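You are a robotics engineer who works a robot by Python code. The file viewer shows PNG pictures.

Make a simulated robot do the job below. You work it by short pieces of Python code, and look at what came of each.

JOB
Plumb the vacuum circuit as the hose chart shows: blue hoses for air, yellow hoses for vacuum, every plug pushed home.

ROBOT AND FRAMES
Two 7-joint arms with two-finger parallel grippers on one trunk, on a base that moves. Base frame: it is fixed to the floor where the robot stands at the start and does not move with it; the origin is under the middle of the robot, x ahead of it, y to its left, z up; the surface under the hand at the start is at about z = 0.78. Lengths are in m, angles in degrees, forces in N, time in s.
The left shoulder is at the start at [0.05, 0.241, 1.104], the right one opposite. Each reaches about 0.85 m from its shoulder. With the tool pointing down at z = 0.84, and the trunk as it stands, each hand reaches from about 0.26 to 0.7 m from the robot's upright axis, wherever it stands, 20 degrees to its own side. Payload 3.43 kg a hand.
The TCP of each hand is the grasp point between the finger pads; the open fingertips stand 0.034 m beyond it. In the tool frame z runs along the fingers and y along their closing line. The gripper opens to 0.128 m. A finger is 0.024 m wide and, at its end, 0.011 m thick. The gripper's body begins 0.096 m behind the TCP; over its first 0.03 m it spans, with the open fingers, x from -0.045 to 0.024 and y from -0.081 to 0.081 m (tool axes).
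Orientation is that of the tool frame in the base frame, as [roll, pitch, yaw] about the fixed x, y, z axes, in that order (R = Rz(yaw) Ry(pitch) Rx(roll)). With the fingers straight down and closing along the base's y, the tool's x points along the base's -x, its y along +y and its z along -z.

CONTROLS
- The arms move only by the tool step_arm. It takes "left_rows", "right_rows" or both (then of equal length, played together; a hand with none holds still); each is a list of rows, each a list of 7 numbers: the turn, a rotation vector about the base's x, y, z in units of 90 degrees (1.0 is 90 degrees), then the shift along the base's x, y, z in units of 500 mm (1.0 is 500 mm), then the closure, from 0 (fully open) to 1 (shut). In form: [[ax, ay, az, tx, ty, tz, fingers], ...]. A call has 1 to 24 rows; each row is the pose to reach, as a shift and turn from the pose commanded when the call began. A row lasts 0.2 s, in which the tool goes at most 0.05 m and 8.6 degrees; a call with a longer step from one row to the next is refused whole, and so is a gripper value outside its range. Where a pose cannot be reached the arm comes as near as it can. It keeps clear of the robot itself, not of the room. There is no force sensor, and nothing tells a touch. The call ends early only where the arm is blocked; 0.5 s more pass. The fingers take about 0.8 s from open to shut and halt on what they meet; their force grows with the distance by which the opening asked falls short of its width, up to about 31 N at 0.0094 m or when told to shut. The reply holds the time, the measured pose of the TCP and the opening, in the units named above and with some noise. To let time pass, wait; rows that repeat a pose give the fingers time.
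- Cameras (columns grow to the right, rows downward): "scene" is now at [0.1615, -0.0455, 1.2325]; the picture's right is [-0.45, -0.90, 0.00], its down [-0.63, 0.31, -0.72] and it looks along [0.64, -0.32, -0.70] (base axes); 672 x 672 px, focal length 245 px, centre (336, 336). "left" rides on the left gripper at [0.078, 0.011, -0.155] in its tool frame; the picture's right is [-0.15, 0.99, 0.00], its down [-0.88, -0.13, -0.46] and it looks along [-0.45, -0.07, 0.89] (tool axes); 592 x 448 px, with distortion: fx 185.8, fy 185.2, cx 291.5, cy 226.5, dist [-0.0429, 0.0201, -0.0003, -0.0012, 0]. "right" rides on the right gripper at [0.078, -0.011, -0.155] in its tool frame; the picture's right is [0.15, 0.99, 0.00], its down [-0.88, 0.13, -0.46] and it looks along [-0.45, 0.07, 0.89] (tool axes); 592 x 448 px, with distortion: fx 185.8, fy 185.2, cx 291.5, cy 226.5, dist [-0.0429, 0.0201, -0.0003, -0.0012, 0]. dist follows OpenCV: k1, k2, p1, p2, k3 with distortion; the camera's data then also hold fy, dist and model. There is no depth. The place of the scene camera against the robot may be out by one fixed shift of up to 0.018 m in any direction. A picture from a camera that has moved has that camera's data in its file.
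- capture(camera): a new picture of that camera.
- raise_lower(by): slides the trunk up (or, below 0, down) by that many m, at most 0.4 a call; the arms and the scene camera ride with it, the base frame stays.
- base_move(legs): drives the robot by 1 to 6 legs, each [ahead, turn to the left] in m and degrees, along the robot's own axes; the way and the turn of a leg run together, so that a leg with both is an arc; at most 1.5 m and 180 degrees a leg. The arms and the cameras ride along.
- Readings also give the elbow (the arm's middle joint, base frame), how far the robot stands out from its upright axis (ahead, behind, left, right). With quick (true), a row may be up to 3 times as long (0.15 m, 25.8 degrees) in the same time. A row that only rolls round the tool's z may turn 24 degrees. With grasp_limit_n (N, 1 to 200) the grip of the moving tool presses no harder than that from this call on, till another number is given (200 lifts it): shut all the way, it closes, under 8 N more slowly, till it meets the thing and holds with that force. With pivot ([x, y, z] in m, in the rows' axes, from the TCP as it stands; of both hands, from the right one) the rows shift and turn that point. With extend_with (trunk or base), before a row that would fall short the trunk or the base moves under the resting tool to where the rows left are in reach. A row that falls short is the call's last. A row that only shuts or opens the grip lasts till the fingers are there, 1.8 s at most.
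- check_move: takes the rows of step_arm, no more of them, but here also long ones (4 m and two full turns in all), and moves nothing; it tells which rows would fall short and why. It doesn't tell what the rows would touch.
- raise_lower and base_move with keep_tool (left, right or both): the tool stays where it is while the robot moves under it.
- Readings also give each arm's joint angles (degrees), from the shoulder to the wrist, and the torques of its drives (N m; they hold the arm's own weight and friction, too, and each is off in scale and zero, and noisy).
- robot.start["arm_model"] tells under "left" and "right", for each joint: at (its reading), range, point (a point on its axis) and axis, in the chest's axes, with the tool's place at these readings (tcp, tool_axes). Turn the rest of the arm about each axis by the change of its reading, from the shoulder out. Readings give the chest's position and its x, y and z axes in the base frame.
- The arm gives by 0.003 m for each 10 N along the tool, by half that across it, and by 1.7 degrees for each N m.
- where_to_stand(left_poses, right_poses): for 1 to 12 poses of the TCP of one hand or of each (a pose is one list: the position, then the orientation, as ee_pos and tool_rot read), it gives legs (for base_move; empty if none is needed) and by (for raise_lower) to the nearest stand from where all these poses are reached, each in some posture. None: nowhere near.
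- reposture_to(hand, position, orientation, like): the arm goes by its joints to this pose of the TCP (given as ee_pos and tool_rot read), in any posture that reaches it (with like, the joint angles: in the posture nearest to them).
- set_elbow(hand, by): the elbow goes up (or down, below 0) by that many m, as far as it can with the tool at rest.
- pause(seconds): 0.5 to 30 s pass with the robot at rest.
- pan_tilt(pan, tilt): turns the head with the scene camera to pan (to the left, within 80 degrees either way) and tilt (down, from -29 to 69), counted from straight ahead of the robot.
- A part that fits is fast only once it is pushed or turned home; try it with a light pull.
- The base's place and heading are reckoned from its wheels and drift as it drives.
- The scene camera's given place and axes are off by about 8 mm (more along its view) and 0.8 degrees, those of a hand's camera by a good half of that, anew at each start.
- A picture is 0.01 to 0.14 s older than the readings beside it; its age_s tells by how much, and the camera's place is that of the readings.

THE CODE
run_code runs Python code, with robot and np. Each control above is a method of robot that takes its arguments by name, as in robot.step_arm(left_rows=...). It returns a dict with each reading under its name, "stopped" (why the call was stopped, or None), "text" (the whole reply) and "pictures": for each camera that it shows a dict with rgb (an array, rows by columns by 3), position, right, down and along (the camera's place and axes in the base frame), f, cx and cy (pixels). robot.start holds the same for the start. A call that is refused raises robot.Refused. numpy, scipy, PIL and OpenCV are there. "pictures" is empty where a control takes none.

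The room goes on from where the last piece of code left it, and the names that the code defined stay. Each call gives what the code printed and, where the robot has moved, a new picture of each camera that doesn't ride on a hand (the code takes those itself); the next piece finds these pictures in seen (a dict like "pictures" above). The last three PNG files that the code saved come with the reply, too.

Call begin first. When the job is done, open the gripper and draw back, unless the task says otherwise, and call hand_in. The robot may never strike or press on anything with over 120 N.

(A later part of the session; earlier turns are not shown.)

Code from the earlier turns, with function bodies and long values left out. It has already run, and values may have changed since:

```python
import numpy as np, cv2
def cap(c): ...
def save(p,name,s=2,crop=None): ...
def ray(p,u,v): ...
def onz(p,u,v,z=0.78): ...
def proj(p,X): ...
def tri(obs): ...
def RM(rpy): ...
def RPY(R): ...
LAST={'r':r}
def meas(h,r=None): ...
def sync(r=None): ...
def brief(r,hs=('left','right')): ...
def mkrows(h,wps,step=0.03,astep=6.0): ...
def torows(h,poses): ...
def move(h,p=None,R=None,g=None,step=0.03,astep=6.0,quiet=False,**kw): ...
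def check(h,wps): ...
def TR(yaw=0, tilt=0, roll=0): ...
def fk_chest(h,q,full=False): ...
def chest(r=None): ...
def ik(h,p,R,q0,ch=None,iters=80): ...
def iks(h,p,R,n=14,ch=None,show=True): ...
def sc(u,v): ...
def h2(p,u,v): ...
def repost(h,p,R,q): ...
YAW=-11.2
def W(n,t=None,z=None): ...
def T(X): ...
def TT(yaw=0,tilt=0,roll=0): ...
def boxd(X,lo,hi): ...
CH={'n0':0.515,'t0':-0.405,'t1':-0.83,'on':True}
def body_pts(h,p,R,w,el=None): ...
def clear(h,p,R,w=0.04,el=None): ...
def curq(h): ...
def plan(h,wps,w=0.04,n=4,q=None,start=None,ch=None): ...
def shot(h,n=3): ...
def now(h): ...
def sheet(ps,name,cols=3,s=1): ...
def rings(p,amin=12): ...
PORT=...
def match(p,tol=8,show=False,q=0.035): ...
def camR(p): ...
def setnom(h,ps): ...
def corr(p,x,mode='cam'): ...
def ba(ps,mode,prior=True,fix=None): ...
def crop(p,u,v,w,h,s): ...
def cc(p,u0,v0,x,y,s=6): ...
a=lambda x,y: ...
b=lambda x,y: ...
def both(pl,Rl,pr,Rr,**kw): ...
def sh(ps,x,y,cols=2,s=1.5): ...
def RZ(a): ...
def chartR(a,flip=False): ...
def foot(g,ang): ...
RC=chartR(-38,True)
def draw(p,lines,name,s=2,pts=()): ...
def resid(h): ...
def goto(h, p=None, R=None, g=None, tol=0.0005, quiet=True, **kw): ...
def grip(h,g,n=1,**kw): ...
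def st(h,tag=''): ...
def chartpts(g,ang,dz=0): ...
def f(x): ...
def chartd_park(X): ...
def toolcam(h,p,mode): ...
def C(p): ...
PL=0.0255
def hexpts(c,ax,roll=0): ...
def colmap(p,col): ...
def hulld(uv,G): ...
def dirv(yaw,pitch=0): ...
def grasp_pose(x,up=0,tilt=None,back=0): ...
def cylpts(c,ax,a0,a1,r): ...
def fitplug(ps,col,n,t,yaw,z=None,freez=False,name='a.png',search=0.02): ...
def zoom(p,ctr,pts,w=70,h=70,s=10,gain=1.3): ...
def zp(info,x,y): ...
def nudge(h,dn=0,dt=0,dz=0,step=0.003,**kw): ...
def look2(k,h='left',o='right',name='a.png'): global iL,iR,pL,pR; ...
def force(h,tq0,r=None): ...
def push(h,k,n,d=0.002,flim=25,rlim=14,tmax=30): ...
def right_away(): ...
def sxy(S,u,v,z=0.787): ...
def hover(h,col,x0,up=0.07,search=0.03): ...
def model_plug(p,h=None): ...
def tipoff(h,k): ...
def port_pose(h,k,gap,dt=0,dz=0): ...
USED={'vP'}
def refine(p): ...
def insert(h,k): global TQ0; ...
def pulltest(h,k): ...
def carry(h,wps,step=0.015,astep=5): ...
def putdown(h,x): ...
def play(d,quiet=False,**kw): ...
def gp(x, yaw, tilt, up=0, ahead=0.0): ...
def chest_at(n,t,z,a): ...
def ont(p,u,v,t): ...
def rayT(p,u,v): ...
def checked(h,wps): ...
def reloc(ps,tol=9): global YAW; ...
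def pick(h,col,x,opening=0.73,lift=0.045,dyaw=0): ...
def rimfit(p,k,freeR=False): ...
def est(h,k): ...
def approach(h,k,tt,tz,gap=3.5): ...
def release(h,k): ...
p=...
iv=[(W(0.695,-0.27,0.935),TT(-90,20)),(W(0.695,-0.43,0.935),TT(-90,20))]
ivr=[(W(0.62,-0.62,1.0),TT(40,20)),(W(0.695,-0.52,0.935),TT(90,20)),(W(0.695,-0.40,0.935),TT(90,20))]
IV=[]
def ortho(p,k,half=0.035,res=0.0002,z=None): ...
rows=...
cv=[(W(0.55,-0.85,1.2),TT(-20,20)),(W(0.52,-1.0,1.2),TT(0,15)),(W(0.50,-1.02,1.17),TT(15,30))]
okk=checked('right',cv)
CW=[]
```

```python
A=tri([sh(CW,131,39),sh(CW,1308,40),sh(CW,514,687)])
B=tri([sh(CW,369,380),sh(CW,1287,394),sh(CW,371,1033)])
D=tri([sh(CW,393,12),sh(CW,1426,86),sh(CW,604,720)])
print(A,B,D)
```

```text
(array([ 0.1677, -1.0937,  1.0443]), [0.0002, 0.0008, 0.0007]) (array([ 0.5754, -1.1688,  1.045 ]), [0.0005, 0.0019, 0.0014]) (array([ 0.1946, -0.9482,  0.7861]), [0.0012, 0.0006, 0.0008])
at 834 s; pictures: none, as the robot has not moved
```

```python
a,b,d=T(A[0]),T(B[0]),T(D[0])
print(a,b,d,np.linalg.norm(a-b))
mid=(a+b)/2; e=b-a; ang=np.degrees(np.arctan2(e[1],e[0]))
print(mid,ang)
# home: TL-TR direction = +t (90deg).  parked direction +n -> turn = ang-90
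o=np.array([0.6393,-0.6178,1.0256]); hm=(np.array([0.6525,-0.411,1.043])+np.array([0.651,-0.827,1.044]))/2
hang=np.degrees(np.arctan2(0.416,0.0015)); TURN=ang-hang; print('turn',TURN, 'grip rel. mid',o-hm)
GP=mid+RZ(TURN)@(o-hm); print(GP)
print(np.round(T(RC.T@np.eye(3)).tolist(),3) if False else '', (RZ(-YAW)@RC).round(3))
print(st('right'))
```

```text
[ 0.377  -1.0403  1.0443] [ 0.7914 -1.0348  1.045 ] [ 0.3751 -0.8924  0.7861] 0.4144942158751569
[ 0.5842 -1.0376  1.0446] 0.7626183723007142
turn -89.0307871642259 grip rel. mid [-0.0125  0.0012 -0.0179]
[ 0.5852 -1.0251  1.0267]
 [[-0.308 -0.866 -0.394]
 [-0.788  0.     0.616]
 [-0.533  0.5   -0.682]]
 tcp [ 0.501  -1.0191  1.1663] res [ 1.   0.9 -3.7] [-0.08 -0.02  0.05] w 0.128 tq [2.6, -3.47, 6.15, 0.3, 0.15, 0.45, -0.03] cz 1.2286
None
at 834 s; pictures: none, as the robot has not moved
```

```python
u=np.array([0.5,0,0.866])
RP=RZ(TURN)@RC
GP2=GP-0.008*(RZ(TURN)@u)
OFF=GP2-mid; OFFH=RZ(-TURN)@OFF; print(GP2,OFFH)
zt=T(RP[:,2]); print('tool z',zt)
pre=GP2-0.11*zt
print('pre',pre)
q=plan('right',[(W(pre+[0,0,0.03]),RP),(W(pre),RP),(W(GP2),RP)],w=0.06)
CH['on']=False
PATH=[(0.585,-1.02,-89),(0.54,-1.0,-75),(0.51,-0.95,-60),(0.49,-0.89,-45),(0.47,-0.82,-30),(0.45,-0.75,-15),(0.44,-0.68,0),(0.44,-0.615,0)]
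wps=[(W(n,t,GP2[2]+0.03),RZ(a)@RC) for n,t,a in PATH]+[(W(0.44,-0.615,GP2[2]),RC),(W(0.52,-0.615,GP2[2]),RC),(W(0.605,-0.615,GP2[2]),RC)]
plan('right',wps,w=0.003,q=q,start=(W(GP2),RP))
CH['on']=True
for n,t,a in PATH: print(n,t,a,foot(np.array([n,t]),a))
```

```text
[ 0.5851 -1.0211  1.0198] [-0.0165  0.0012 -0.0248]
tool z [ 0.6089  0.4044 -0.6824]
pre [ 0.5181 -1.0656  1.0949]
[ 0.518 -1.066  1.125] err 0.000 mg 25 [ 99. 107. -84.  75. 126. -81. -20.] {'table': (0.295, 'finger'), 'wall': (0.404, 'finger'), 'dev': (0.413, 'finger'), 'chart': (0.049, 'finger')}
[ 0.518 -1.066  1.095] err 0.000 mg 34 [103. 108. -92.  76. 126. -78. -22.] {'table': (0.265, 'finger'), 'wall': (0.404, 'finger'), 'dev': (0.409, 'finger'), 'chart': (0.036, 'finger')}
[ 0.585 -1.021  1.02 ] err 0.000 mg 30 [  97.  101. -104.   80.  133.  -59.  -25.] {'table': (0.19, 'finger'), 'wall': (0.337, 'finger'), 'dev': (0.318, 'finger'), 'chart': (0.0, 'finger')}
[ 0.585 -1.02   1.05 ] err 0.000 mg 31 [ 94. 101. -96.  81. 131. -62. -21.] {'table': (0.211, 'finger'), 'wall': (0.338, 'finger'), 'dev': (0.338, 'finger')}
[ 0.54 -1.    1.05] err 0.000 mg 29 [ 96. 103. -97.  80. 134. -74. -34.] {'table': (0.234, 'finger'), 'wall': (0.349, 'finger'), 'dev': (0.343, 'finger')}
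[ 0.51 -0.95  1.05] err 0.000 mg 28 [ 95. 104. -97.  85. 136. -81. -41.] {'table': (0.234, 'finger'), 'wall': (0.391, 'finger'), 'dev': (0.325, 'finger')}
[ 0.49 -0.89  1.05] err 0.000 mg 26 [ 89. 102. -93.  93. 137. -84. -46.] {'table': (0.234, 'finger'), 'wall': (0.384, 'body'), 'dev': (0.301, 'finger')}
[ 0.47 -0.82  1.05] err 0.000 mg 26 [ 82.  99. -86. 103. 137. -85. -48.] {'table': (0.234, 'finger'), 'wall': (0.375, 'body'), 'dev': (0.288, 'finger')}
[ 0.45 -0.75  1.05] err 0.000 mg 26 [ 74.  92. -78. 111. 136. -86. -48.] {'table': (0.234, 'finger'), 'wall': (0.369, 'body'), 'dev': (0.259, 'body')}
[ 0.44 -0.68  1.05] err 0.000 mg 27 [ 68.  79. -69. 115. 133. -88. -43.] {'table': (0.234, 'finger'), 'wall': (0.362, 'body'), 'dev': (0.234, 'body')}
[ 0.44  -0.615  1.05 ] err 0.000 mg 24 [ 64.  70. -63. 119. 128. -83. -31.] {'table': (0.234, 'finger'), 'wall': (0.362, 'body'), 'dev': (0.23, 'body')}
[ 0.44  -0.615  1.02 ] err 0.000 mg 24 [ 57.  69. -61. 119. 124. -81. -34.] {'table': (0.204, 'finger'), 'wall': (0.362, 'body'), 'dev': (0.215, 'body')}
[ 0.52  -0.615  1.02 ] err 0.000 mg 25 [ 62.  57. -62. 100. 123. -90. -37.] {'table': (0.204, 'finger'), 'wall': (0.282, 'body'), 'dev': (0.146, 'body')}
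[ 0.605 -0.615  1.02 ] err 0.000 mg 18 [ 71.  44. -67.  76. 122. -96. -46.] {'table': (0.204, 'finger'), 'wall': (0.197, 'body'), 'dev': (0.09, 'body')}
0.585 -1.02 -89 [[0.791, -0.875], [0.373, -0.883], [0.376, -1.079], [0.794, -1.071]]
0.54 -1.0 -75 [[0.704, -0.81], [0.301, -0.918], [0.351, -1.107], [0.755, -0.999]]
0.51 -0.95 -60 [[0.62, -0.724], [0.258, -0.933], [0.356, -1.103], [0.718, -0.894]]
0.49 -0.89 -45 [[0.537, -0.643], [0.242, -0.939], [0.38, -1.077], [0.676, -0.782]]
0.47 -0.82 -30 [[0.452, -0.569], [0.243, -0.931], [0.413, -1.029], [0.622, -0.667]]
0.45 -0.75 -15 [[0.368, -0.513], [0.259, -0.916], [0.449, -0.967], [0.557, -0.563]]
0.44 -0.68 0 [[0.299, -0.472], [0.299, -0.89], [0.495, -0.89], [0.495, -0.472]]
0.44 -0.615 0 [[0.299, -0.407], [0.299, -0.825], [0.495, -0.825], [0.495, -0.407]]
at 834 s; pictures: none, as the robot has not moved
```

```python
r=goto('right',W(pre+[0,0,0.04]),RP,0.5,step=0.02,astep=5)
r=goto('right',W(pre),RP,0.5,step=0.01)
st('right'); print(now('right'))
p=cap('right'); q_=C(p)
draw(q_,[(W(a_),W(b_)) for a_,b_ in [(T(A[0]),T(B[0]))]],'a.png',pts=[W(GP2),W(pre)])
```

```text
tcp [ 0.5181 -1.0676  1.0971] res [-0.  -2.   2.2] [-0.09 -0.16  0.15] w 0.0642 tq [2.78, -3.81, 6.98, 0.72, 0.78, 0.23, -0.08] cz 1.2286
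{'table': (0.266, 'finger'), 'wall': (0.404, 'finger'), 'dev': (0.41, 'finger'), 'chart': (0.039, 'finger')}
Traceback (most recent call last):
  File "code113", line 4, in <module>
    p=cap('right'); q_=C(p)
                       ~^^^
  File "code41", line 3, in C
    def C(p): return corr(p,XCt[p['h']],'tcp')
                                ~^^^^^
KeyError: 'h'
at 840 s; pictures: scene
```

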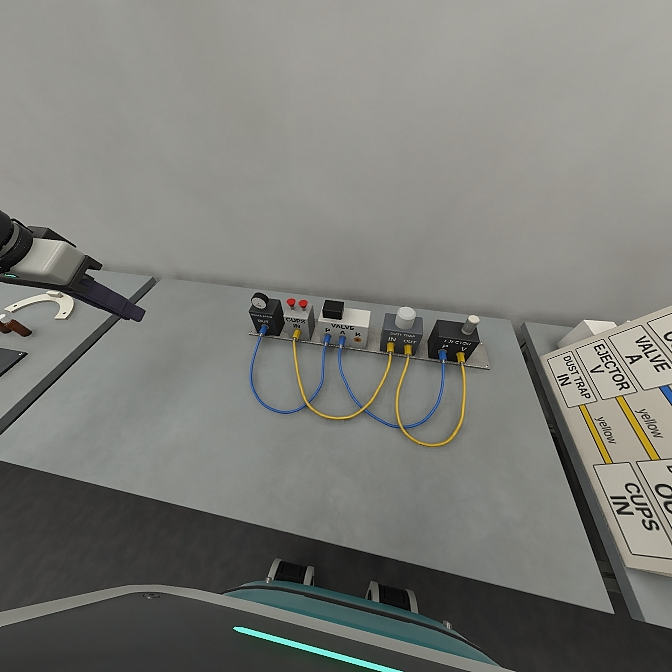

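```python
p=shot('right'); q_=C(p)
draw(q_,[(A[0],B[0])],'a.png',pts=[W(GP2),W(pre)])
```

```text
at 840 s; pictures: scene, a.png
```

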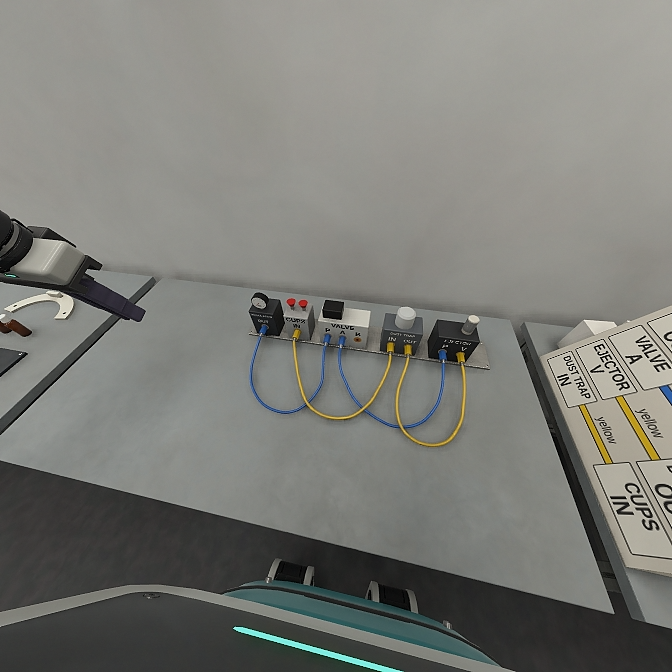

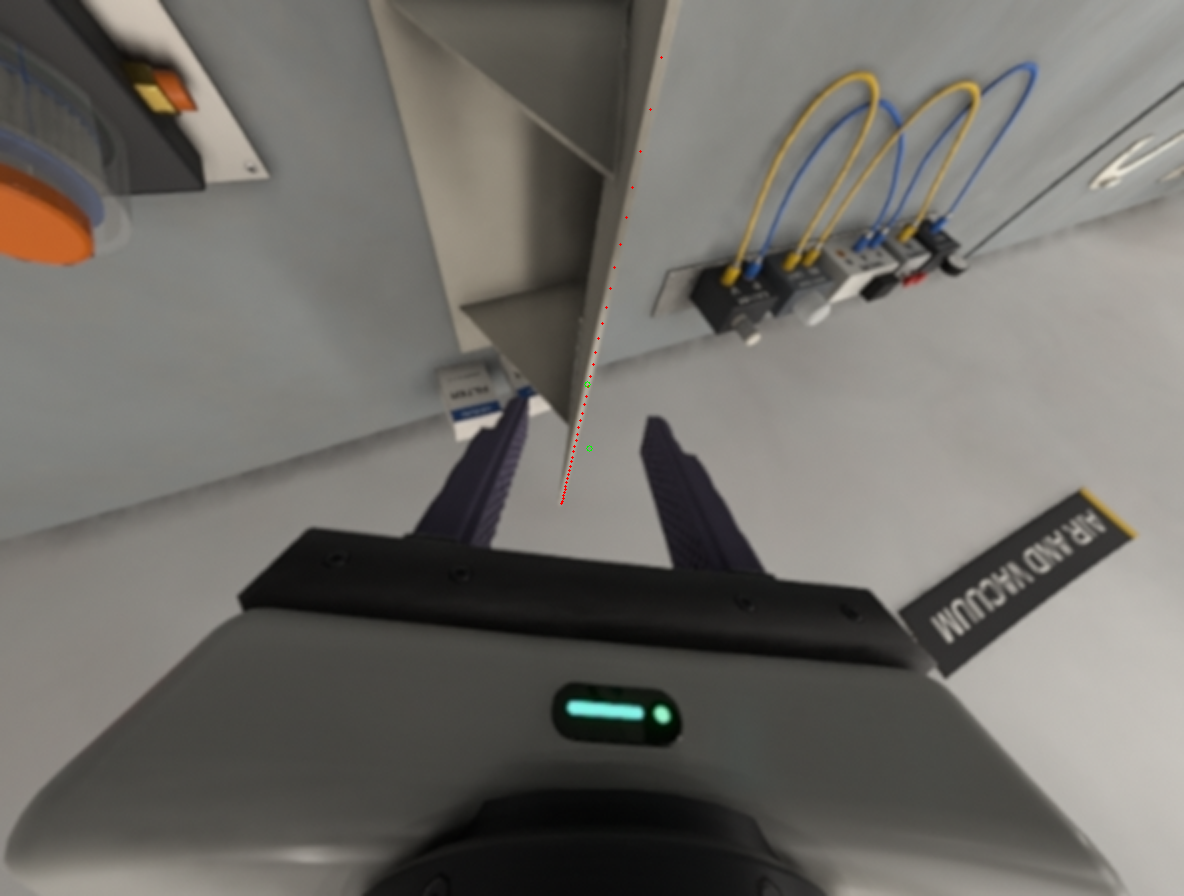

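```python
r=move('right',W(GP2-0.04*zt),RP,0.5,step=0.01,quiet=True); st('right')
r=goto('right',W(GP2),RP,0.5,step=0.006)
st('right')
p=shot('right'); q_=C(p)
draw(q_,[(A[0],B[0])],'a.png',pts=[p['tcp']])
```

```text
tcp [ 0.5597 -1.0378  1.0468] res [-1.  -0.6 -0.3] [-0.02  0.03  0.15] w 0.0642 tq [3.04, -2.93, 7.07, 0.75, 0.62, 0.37, 0.04] cz 1.2262
 tcp [ 0.5857 -1.0212  1.021 ] res [ 0.6 -0.1  1.2] [ 0.06 -0.    0.11] w 0.0642 tq [4.18, -3.43, 6.95, 0.13, 0.69, 0.32, -0.05] cz 1.2262
at 845 s; pictures: scene, a.png
```

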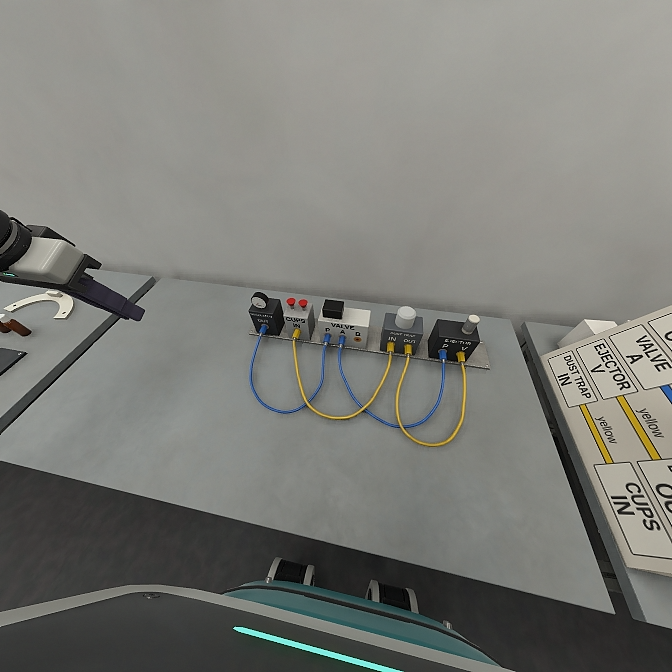

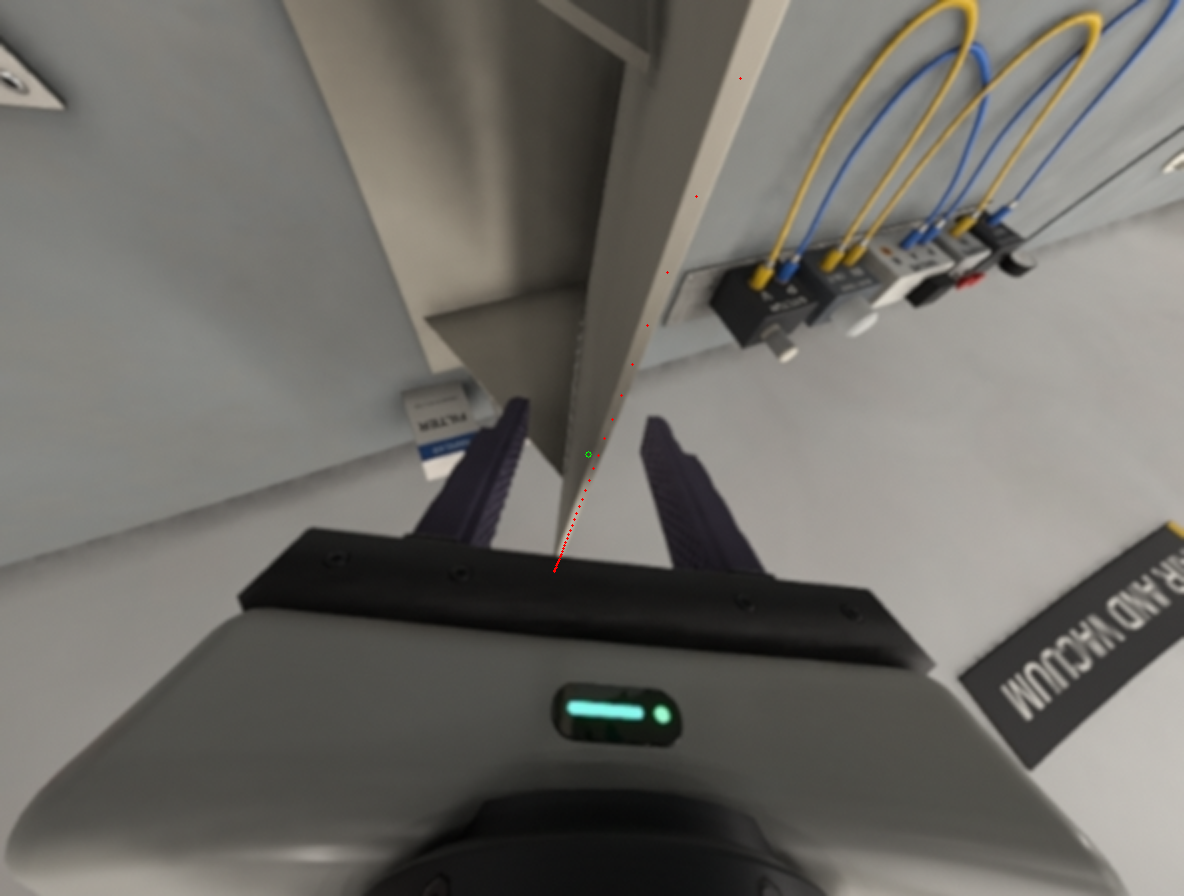

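```python
move('right',g=0.8,quiet=True); grip('right',0.9,2); st('right')
r=grip('right',1.0,4,grasp_limit_n=200); st('right')
S0=shot('right')
TQ0=np.array(LAST['r']['right_joint torques'])
r=nudge('right',dz=0.015,step=0.004); st('right')
S1=shot('right'); robot.pause(seconds=2); S2=shot('right'); st('right'); print(force('right',TQ0))
sheet([S0,S1,S2],'a.png',2,1.5)
```

```text
tcp [ 0.5855 -1.0209  1.021 ] res [0.4 0.2 1.2] [-0.21 -0.01 -0.45] w 0.0129 tq [4.5, -2.97, 7.06, 0.23, 0.65, 0.27, -0.04] cz 1.2262
 tcp [ 0.5866 -1.0215  1.0198] res [ 1.5 -0.4 -0. ] [-0.18  0.09 -0.35] w 0.0028 tq [5.4, -3.57, 8.3, 0.38, 1.02, 0.48, 0.04] cz 1.2262
 tcp [ 0.586  -1.0217  1.0339] res [ 0.9 -0.6 -0.9] [-0.03  0.25 -0.4 ] w 0.0028 tq [5.67, -3.85, 8.76, 0.01, 1.2, 0.41, 0.05] cz 1.2262
 tcp [ 0.5861 -1.0217  1.034 ] res [ 1.  -0.6 -0.8] [ 0.05  0.22 -0.45] w 0.0028 tq [5.67, -3.24, 8.33, 0.4, 1.18, 0.47, 0.08] cz 1.2262
[0.022  0.3307 0.4445]
at 853 s; pictures: scene, a.png
```

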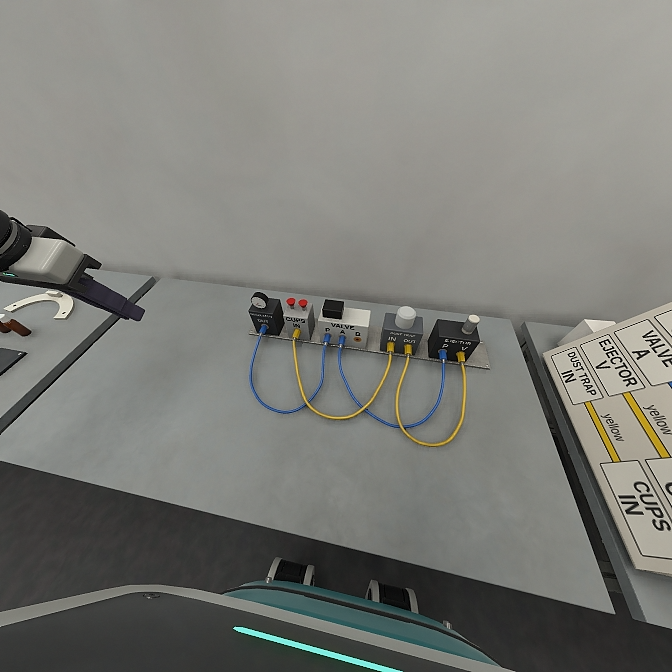

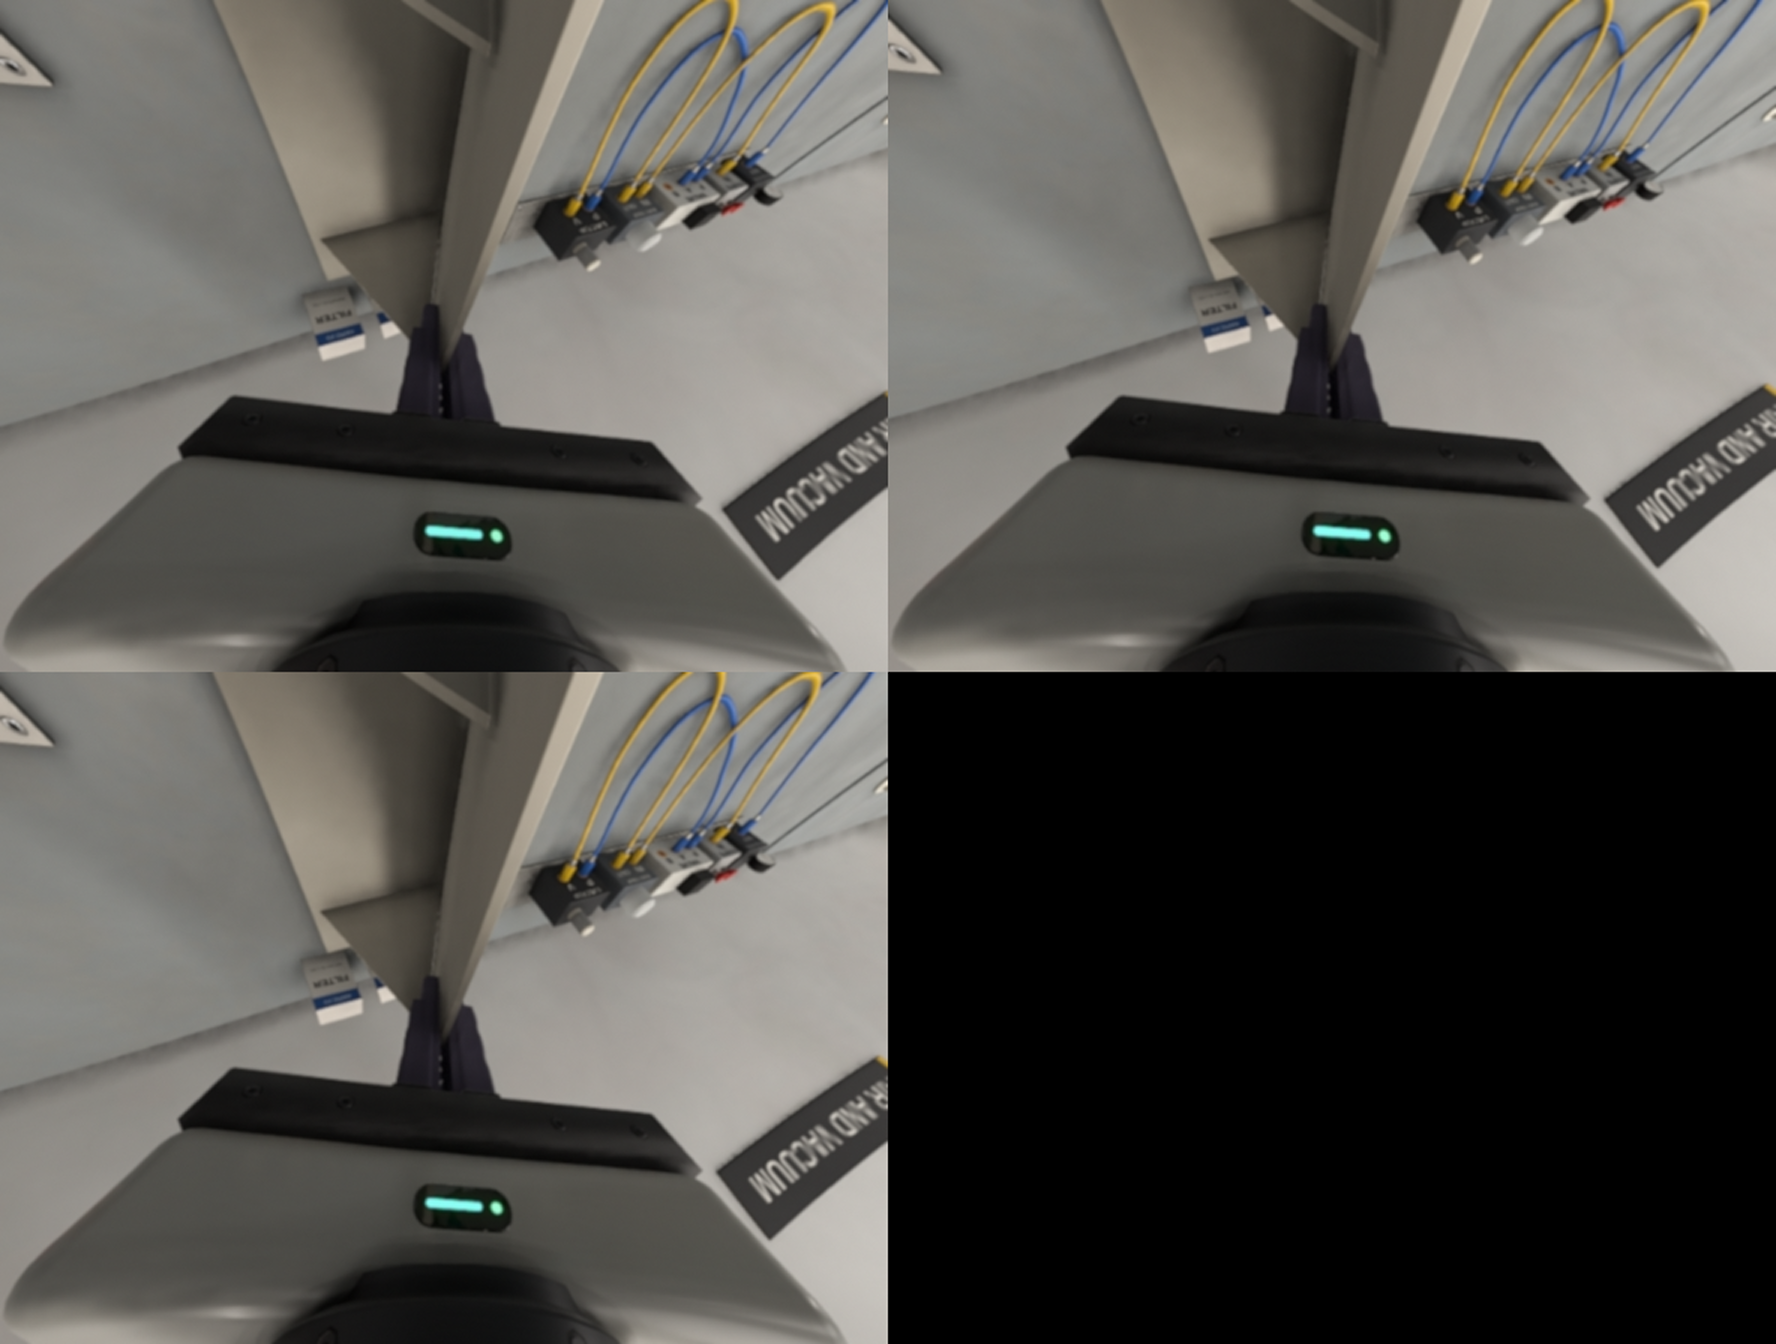

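```python
CH['on']=False
ZC=GP2[2]+0.035
PATH=[(0.585,-1.021,TURN),(0.52,-0.99,-70),(0.47,-0.95,-45),(0.445,-0.90,-20),(0.435,-0.85,0),(0.435,-0.73,0),(0.435,-0.615,0)]
allc=[]
for (a_,b_) in zip(PATH[:-1],PATH[1:]):
    for s in np.linspace(0,1,20):
        v=np.array(a_)*(1-s)+np.array(b_)*s
        allc.append(foot(v[:2],v[2]))
allc=np.array(allc); P_=allc.reshape(-1,2)
print('min t',P_[:,1].min(),'max n',P_[:,0].max(),'max n for t>-0.76',P_[P_[:,1]>-0.76,0].max(),'min n for t>-0.8',P_[P_[:,1]>-0.8,0].min(),'min n',P_[:,0].min())
wps=[(W(n,t,ZC),RZ(a)@RC) for n,t,a in PATH]
plan('right',wps,w=0.003)
print(checked('right',wps), 'elbow',T(np.array(LAST['r']['right_elbow'])))
```

```text
min t -1.137 max n 0.794 max n for t>-0.76 0.622 min n for t>-0.8 0.294 min n 0.222
[ 0.585 -1.021  1.055] err 0.000 mg 33 [ 96. 101. -96.  80. 130. -63. -20.] {'table': (0.224, 'finger'), 'wall': (0.338, 'finger'), 'dev': (0.341, 'finger')}
[ 0.52  -0.99   1.055] err 0.000 mg 29 [ 97. 105. -97.  81. 134. -79. -36.] {'table': (0.239, 'finger'), 'wall': (0.354, 'finger'), 'dev': (0.344, 'finger')}
[ 0.47  -0.95   1.055] err 0.000 mg 20 [ 91. 102. -92.  81. 137. -94. -53.] {'table': (0.239, 'finger'), 'wall': (0.404, 'body'), 'dev': (0.349, 'finger')}
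[ 0.445 -0.9    1.055] err 0.000 mg 11 [  78.   96.  -81.   86.  136. -104.  -65.] {'table': (0.239, 'finger'), 'wall': (0.381, 'body'), 'dev': (0.348, 'finger')}
[ 0.435 -0.85   1.055] err 0.000 mg 5 [  70.   89.  -71.   93.  133. -109.  -68.] {'table': (0.239, 'finger'), 'wall': (0.367, 'body'), 'dev': (0.3, 'body')}
[ 0.435 -0.73   1.055] err 0.000 mg 9 [ 66.  84. -67. 111. 135. -94. -50.] {'table': (0.239, 'finger'), 'wall': (0.367, 'body'), 'dev': (0.248, 'body')}
[ 0.435 -0.615  1.055] err 0.000 mg 23 [ 64.  70. -62. 121. 129. -83. -30.] {'table': (0.239, 'finger'), 'wall': (0.367, 'body'), 'dev': (0.237, 'body')}
True elbow [ 0.1677 -0.9976  1.2153]
at 853 s; pictures: scene
```

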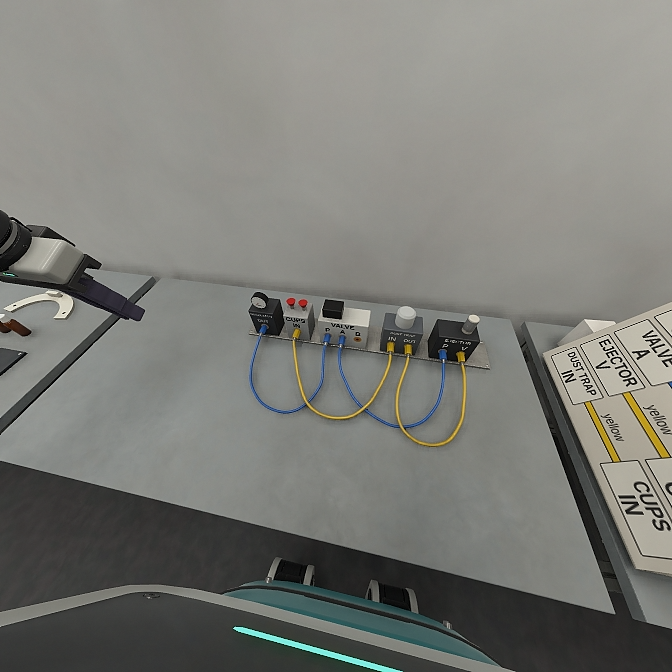

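```python
ZC=GP2[2]+0.045
PATH=[(0.585,-1.021,TURN),(0.52,-0.99,-72),(0.47,-0.93,-50),(0.445,-0.86,-28),(0.435,-0.76,-10),(0.435,-0.68,0),(0.435,-0.615,0)]
wps=[(W(n,t,ZC),RZ(a)@RC) for n,t,a in PATH]
plan('right',wps,w=0.003)
SS=[]
for i in range(0,3):
    r=carry('right',[wps[i]],step=0.012,astep=3); st('right'); print('elbow',T(np.array(r['right_elbow'])),np.round(r['right_joint angles']))
    if r['stopped'] or T(np.array(r['right_elbow']))[2]<1.15: break
    SS.append(shot('right',1))
sheet([S2]+SS,'a.png',2,1.5)
```

```text
[ 0.585 -1.021  1.065] err 0.000 mg 34 [ 96. 101. -95.  80. 129. -65. -19.] {'table': (0.226, 'finger'), 'wall': (0.338, 'finger'), 'dev': (0.341, 'finger')}
[ 0.52  -0.99   1.065] err 0.000 mg 31 [ 98. 106. -95.  83. 133. -79. -33.] {'table': (0.249, 'finger'), 'wall': (0.354, 'finger'), 'dev': (0.347, 'finger')}
[ 0.47  -0.93   1.065] err 0.000 mg 25 [ 95. 107. -93.  89. 136. -90. -45.] {'table': (0.249, 'finger'), 'wall': (0.415, 'body'), 'dev': (0.344, 'finger')}
[ 0.445 -0.86   1.065] err 0.000 mg 20 [ 85. 102. -86.  98. 138. -95. -53.] {'table': (0.249, 'finger'), 'wall': (0.396, 'body'), 'dev': (0.33, 'finger')}
[ 0.435 -0.76   1.065] err 0.000 mg 21 [ 76.  92. -77. 111. 137. -92. -50.] {'table': (0.249, 'finger'), 'wall': (0.377, 'body'), 'dev': (0.275, 'body')}
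[ 0.435 -0.68   1.065] err 0.000 mg 23 [ 71.  80. -69. 116. 135. -89. -41.] {'table': (0.249, 'finger'), 'wall': (0.367, 'body'), 'dev': (0.248, 'body')}
[ 0.435 -0.615  1.065] err 0.000 mg 23 [ 66.  70. -63. 121. 130. -84. -30.] {'table': (0.249, 'finger'), 'wall': (0.367, 'body'), 'dev': (0.242, 'body')}
 tcp [ 0.586  -1.0217  1.0655] res [ 1.  -0.7  0.7] [ 0.02  0.12 -0.35] w 0.0028 tq [5.67, -2.94, 8.28, 0.54, 1.23, 0.61, 0.03] cz 1.2262
elbow [ 0.1656 -0.9965  1.215 ] [103. 101. -99.  80. 126. -66. -17.]
 tcp [ 0.5199 -0.9904  1.0649] res [-0.1 -0.4  0.1] [-0.1   0.13 -0.33] w 0.0028 tq [3.35, -3.49, 8.35, 0.71, 1.25, 0.22, 0.04] cz 1.225
elbow [ 0.1414 -0.9927  1.205 ] [105. 106. -99.  83. 130. -80. -31.]
 tcp [ 0.4709 -0.9311  1.0658] res [ 0.9 -1.1  1. ] [-0.14  0.08 -0.33] w 0.0028 tq [3.25, -3.06, 7.7, 0.59, 1.47, 0.1, 0.06] cz 1.225
elbow [ 0.1349 -0.9934  1.2032] [103. 107. -98.  89. 133. -92. -43.]
at 859 s; pictures: scene, a.png
```

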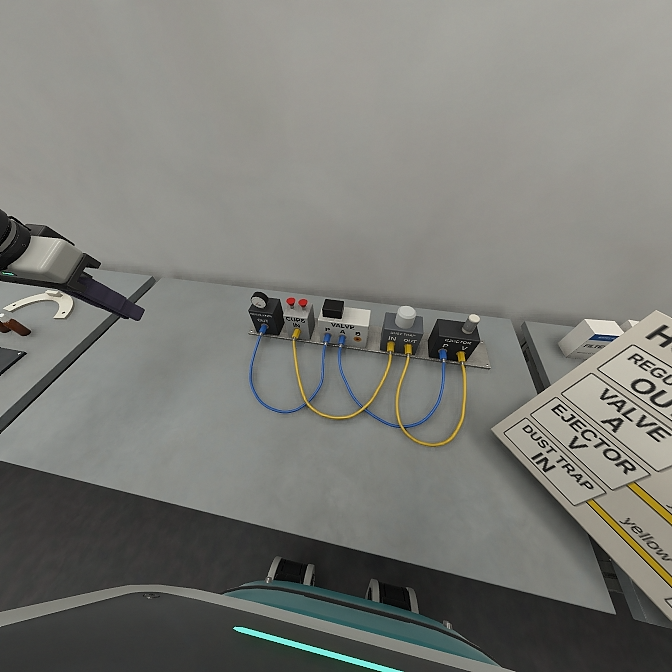

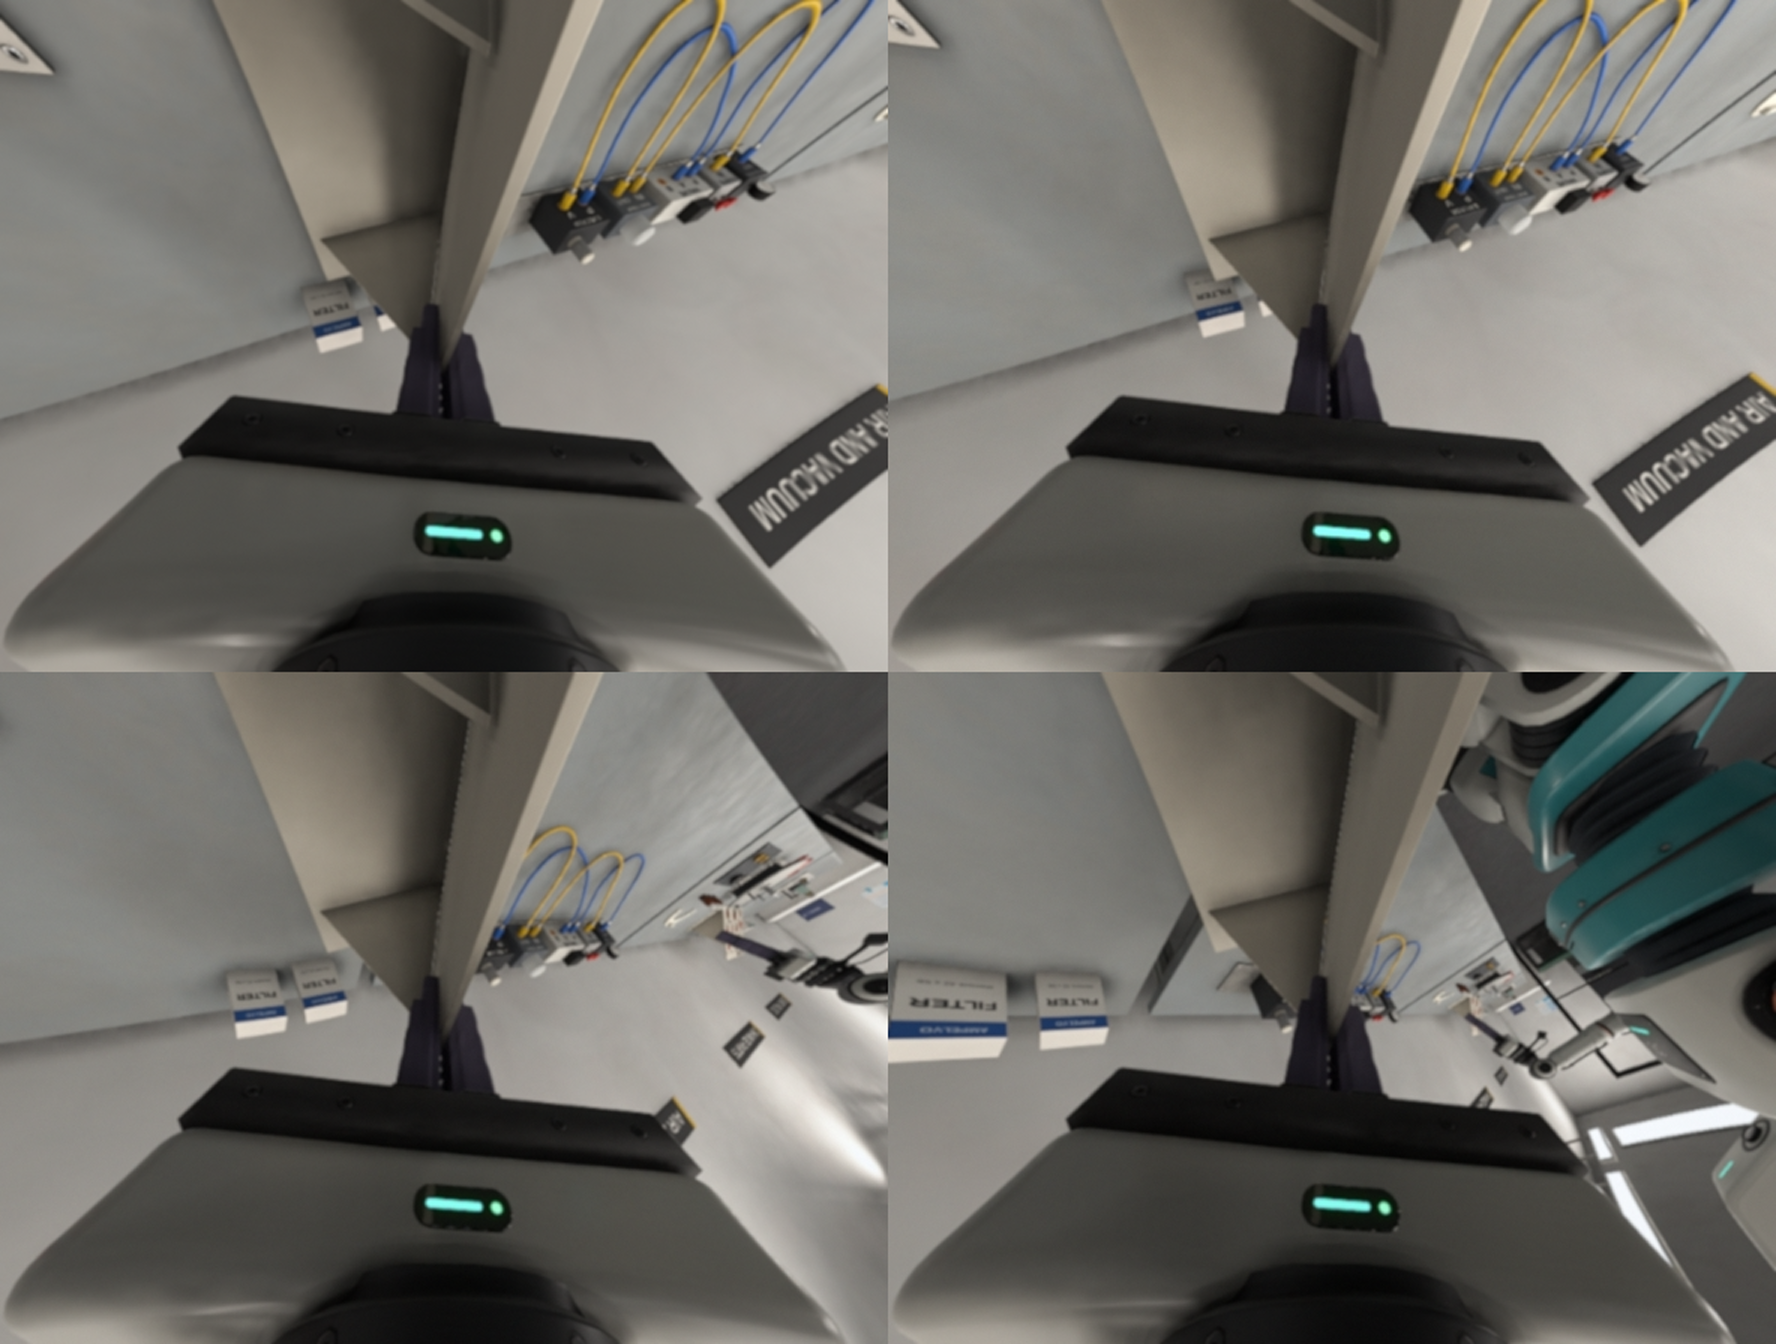

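```python
SS=[]
for i in range(3,7):
    r=carry('right',[wps[i]],step=0.012,astep=3); st('right'); print('elbow',T(np.array(r['right_elbow'])),np.round(r['right_joint angles']))
    if r['stopped'] or T(np.array(r['right_elbow']))[2]<1.13: break
    SS.append(shot('right',1))
sheet(SS,'a.png',2,1.5)
```

```text
tcp [ 0.4445 -0.8609  1.0645] res [-0.5 -0.9 -0.3] [ 0.22  0.35 -0.31] w 0.0028 tq [5.09, -2.09, 7.52, 0.57, 1.33, -0.1, 0.1] cz 1.225
elbow [ 0.161  -1.0007  1.2124] [101. 102. -99.  98. 135. -97. -50.]
 tcp [ 0.4355 -0.7598  1.0631] res [ 0.5  0.2 -1.7] [-0.24  0.41 -0.02] w 0.0028 tq [6.08, -0.98, 6.64, 0.03, 1.37, -0.19, 0.03] cz 1.225
elbow [ 0.2143 -1.      1.2246] [ 98.  92. -98. 110. 137. -93. -48.]
 tcp [ 0.4354 -0.6812  1.065 ] res [ 0.4 -1.2  0.2] [ 0.    0.06 -0.22] w 0.0028 tq [8.69, -0.67, 6.78, 0.2, 1.32, 0.02, 0.1] cz 1.225
elbow [ 0.2742 -0.9912  1.2313] [ 96.  80. -97. 116. 138. -86. -45.]
 tcp [ 0.4355 -0.6159  1.0639] res [ 0.5 -0.9 -0.9] [-0.03 -0.02 -0.18] w 0.0028 tq [9.1, -0.58, 6.89, -0.27, 1.47, 0.05, 0.05] cz 1.2255
elbow [ 0.3193 -0.9737  1.2351] [ 96.  72. -98. 120. 137. -76. -37.]
at 869 s; pictures: scene, a.png
```

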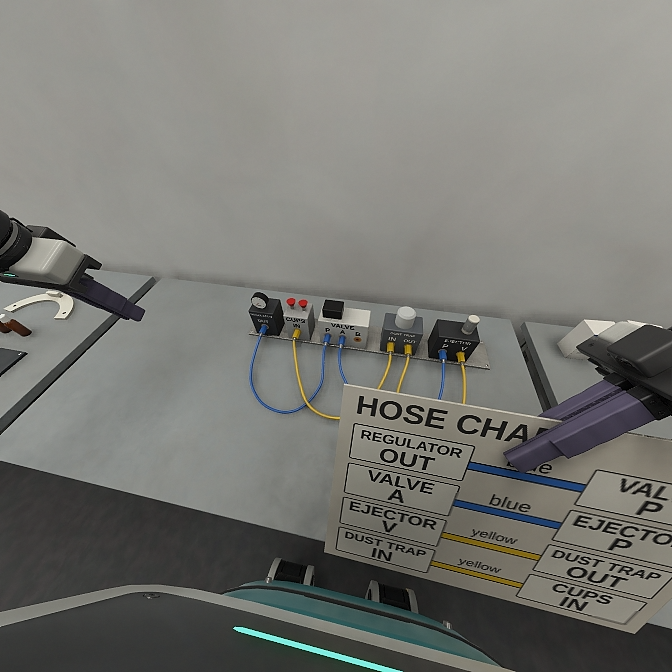

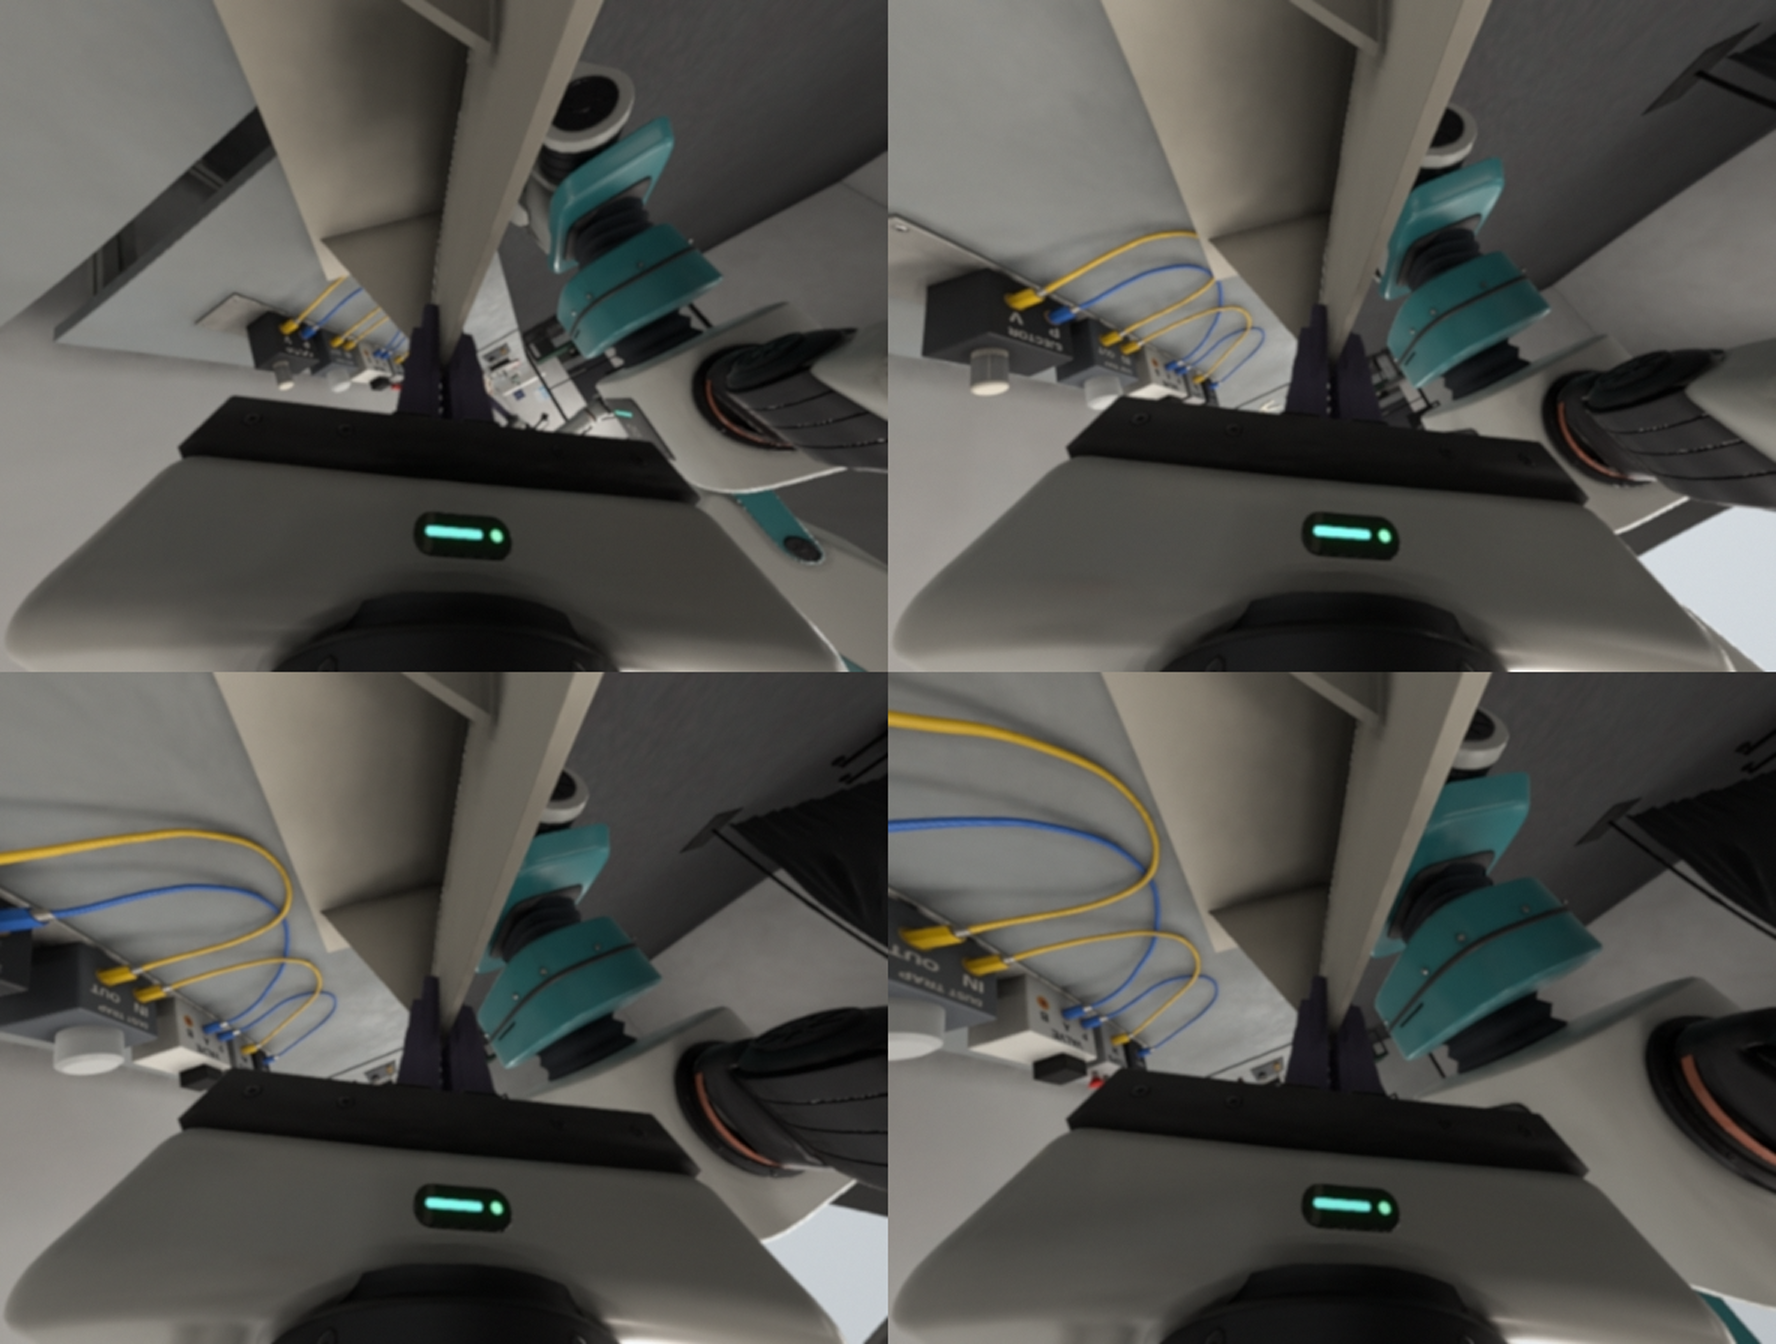

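```python
st('left')
for y_,tl,p_ in [(-70,30,(0.63,-0.26,0.98)),(-60,30,(0.63,-0.26,0.98)),(-80,30,(0.63,-0.26,0.98))]:
    w_=[(W(0.58,-0.10,1.05),TT(y_/2,25)),(W(*p_),TT(y_,tl))]
    print(y_); plan('left',w_,w=0.015); print(checked('left',w_))
```

```text
tcp [ 0.5515 -0.0015  1.0471] res [ 1.5 -1.5 -2.9] [-0.19  0.3  -0.37] w 0.0124 tq [7.01, 2.86, 6.0, -1.11, -0.32, 0.36, 0.05] cz 1.2255
-70
[ 0.58 -0.1   1.05] err 0.000 mg 25 [ 69.  83. -60. 117.  93. -74.  -3.] {'table': (0.234, 'finger'), 'wall': (0.323, 'body'), 'dev': (0.154, 'finger')}
[ 0.63 -0.26  0.98] err 0.000 mg 28 [ 66.  56. -66. 104.  92. -70. -28.] {'table': (0.165, 'finger'), 'wall': (0.246, 'body'), 'dev': (0.087, 'finger')}
True
-60
[ 0.58 -0.1   1.05] err 0.000 mg 24 [ 69.  83. -60. 119.  91. -74.   4.] {'table': (0.234, 'finger'), 'wall': (0.33, 'body'), 'dev': (0.155, 'finger')}
[ 0.63 -0.26  0.98] err 0.000 mg 25 [ 65.  58. -67. 109.  85. -67. -14.] {'table': (0.165, 'finger'), 'wall': (0.254, 'body'), 'dev': (0.084, 'finger')}
True
-80
[ 0.58 -0.1   1.05] err 0.000 mg 26 [ 69.  83. -60. 115.  96. -75.  -9.] {'table': (0.234, 'finger'), 'wall': (0.317, 'body'), 'dev': (0.154, 'finger')}
[ 0.63 -0.26  0.98] err 0.000 mg 30 [ 67.  54. -66.  99.  97. -74. -41.] {'table': (0.165, 'finger'), 'wall': (0.241, 'body'), 'dev': (0.091, 'finger')}
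True
at 869 s; pictures: scene
```

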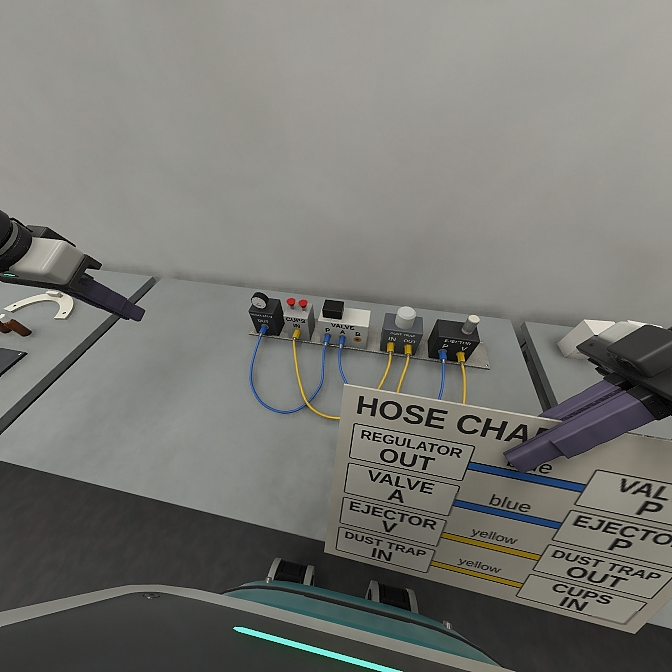

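```python
w_=[(W(0.58,-0.10,1.05),TT(-40,30)),(W(0.63,-0.28,0.99),TT(-80,42))]
plan('left',w_,w=0.1)
if checked('left',w_):
    for p_,R_ in w_: r=move('left',p_,R_,0.3,step=0.02,astep=5,quiet=True)
st('left'); st('right')
pl=shot('left'); save(pl,'a.png',2)
```

```text
[ 0.58 -0.1   1.05] err 0.000 mg 25 [ 67.  87. -61. 117.  98. -67. -12.] {'table': (0.233, 'finger'), 'wall': (0.313, 'finger'), 'dev': (0.138, 'finger')}
[ 0.63 -0.28  0.99] err 0.000 mg 29 [ 60.  55. -60.  99. 104. -66. -48.] {'table': (0.177, 'finger'), 'wall': (0.245, 'body'), 'dev': (0.052, 'finger')}
 tcp [ 0.6315 -0.2799  0.991 ] res [1.5 0.1 1. ] [ 0.41 -0.01 -0.43] w 0.0895 tq [12.42, 1.92, 6.17, 0.73, 0.29, 0.4, 0.04] cz 1.2265
 tcp [ 0.4351 -0.616   1.0653] res [ 0.1 -1.   0.5] [-0.03  0.26 -0.12] w 0.0028 tq [9.21, -0.9, 6.55, 0.1, 1.42, 0.1, -0.01] cz 1.2265
at 875 s; pictures: scene, a.png
```

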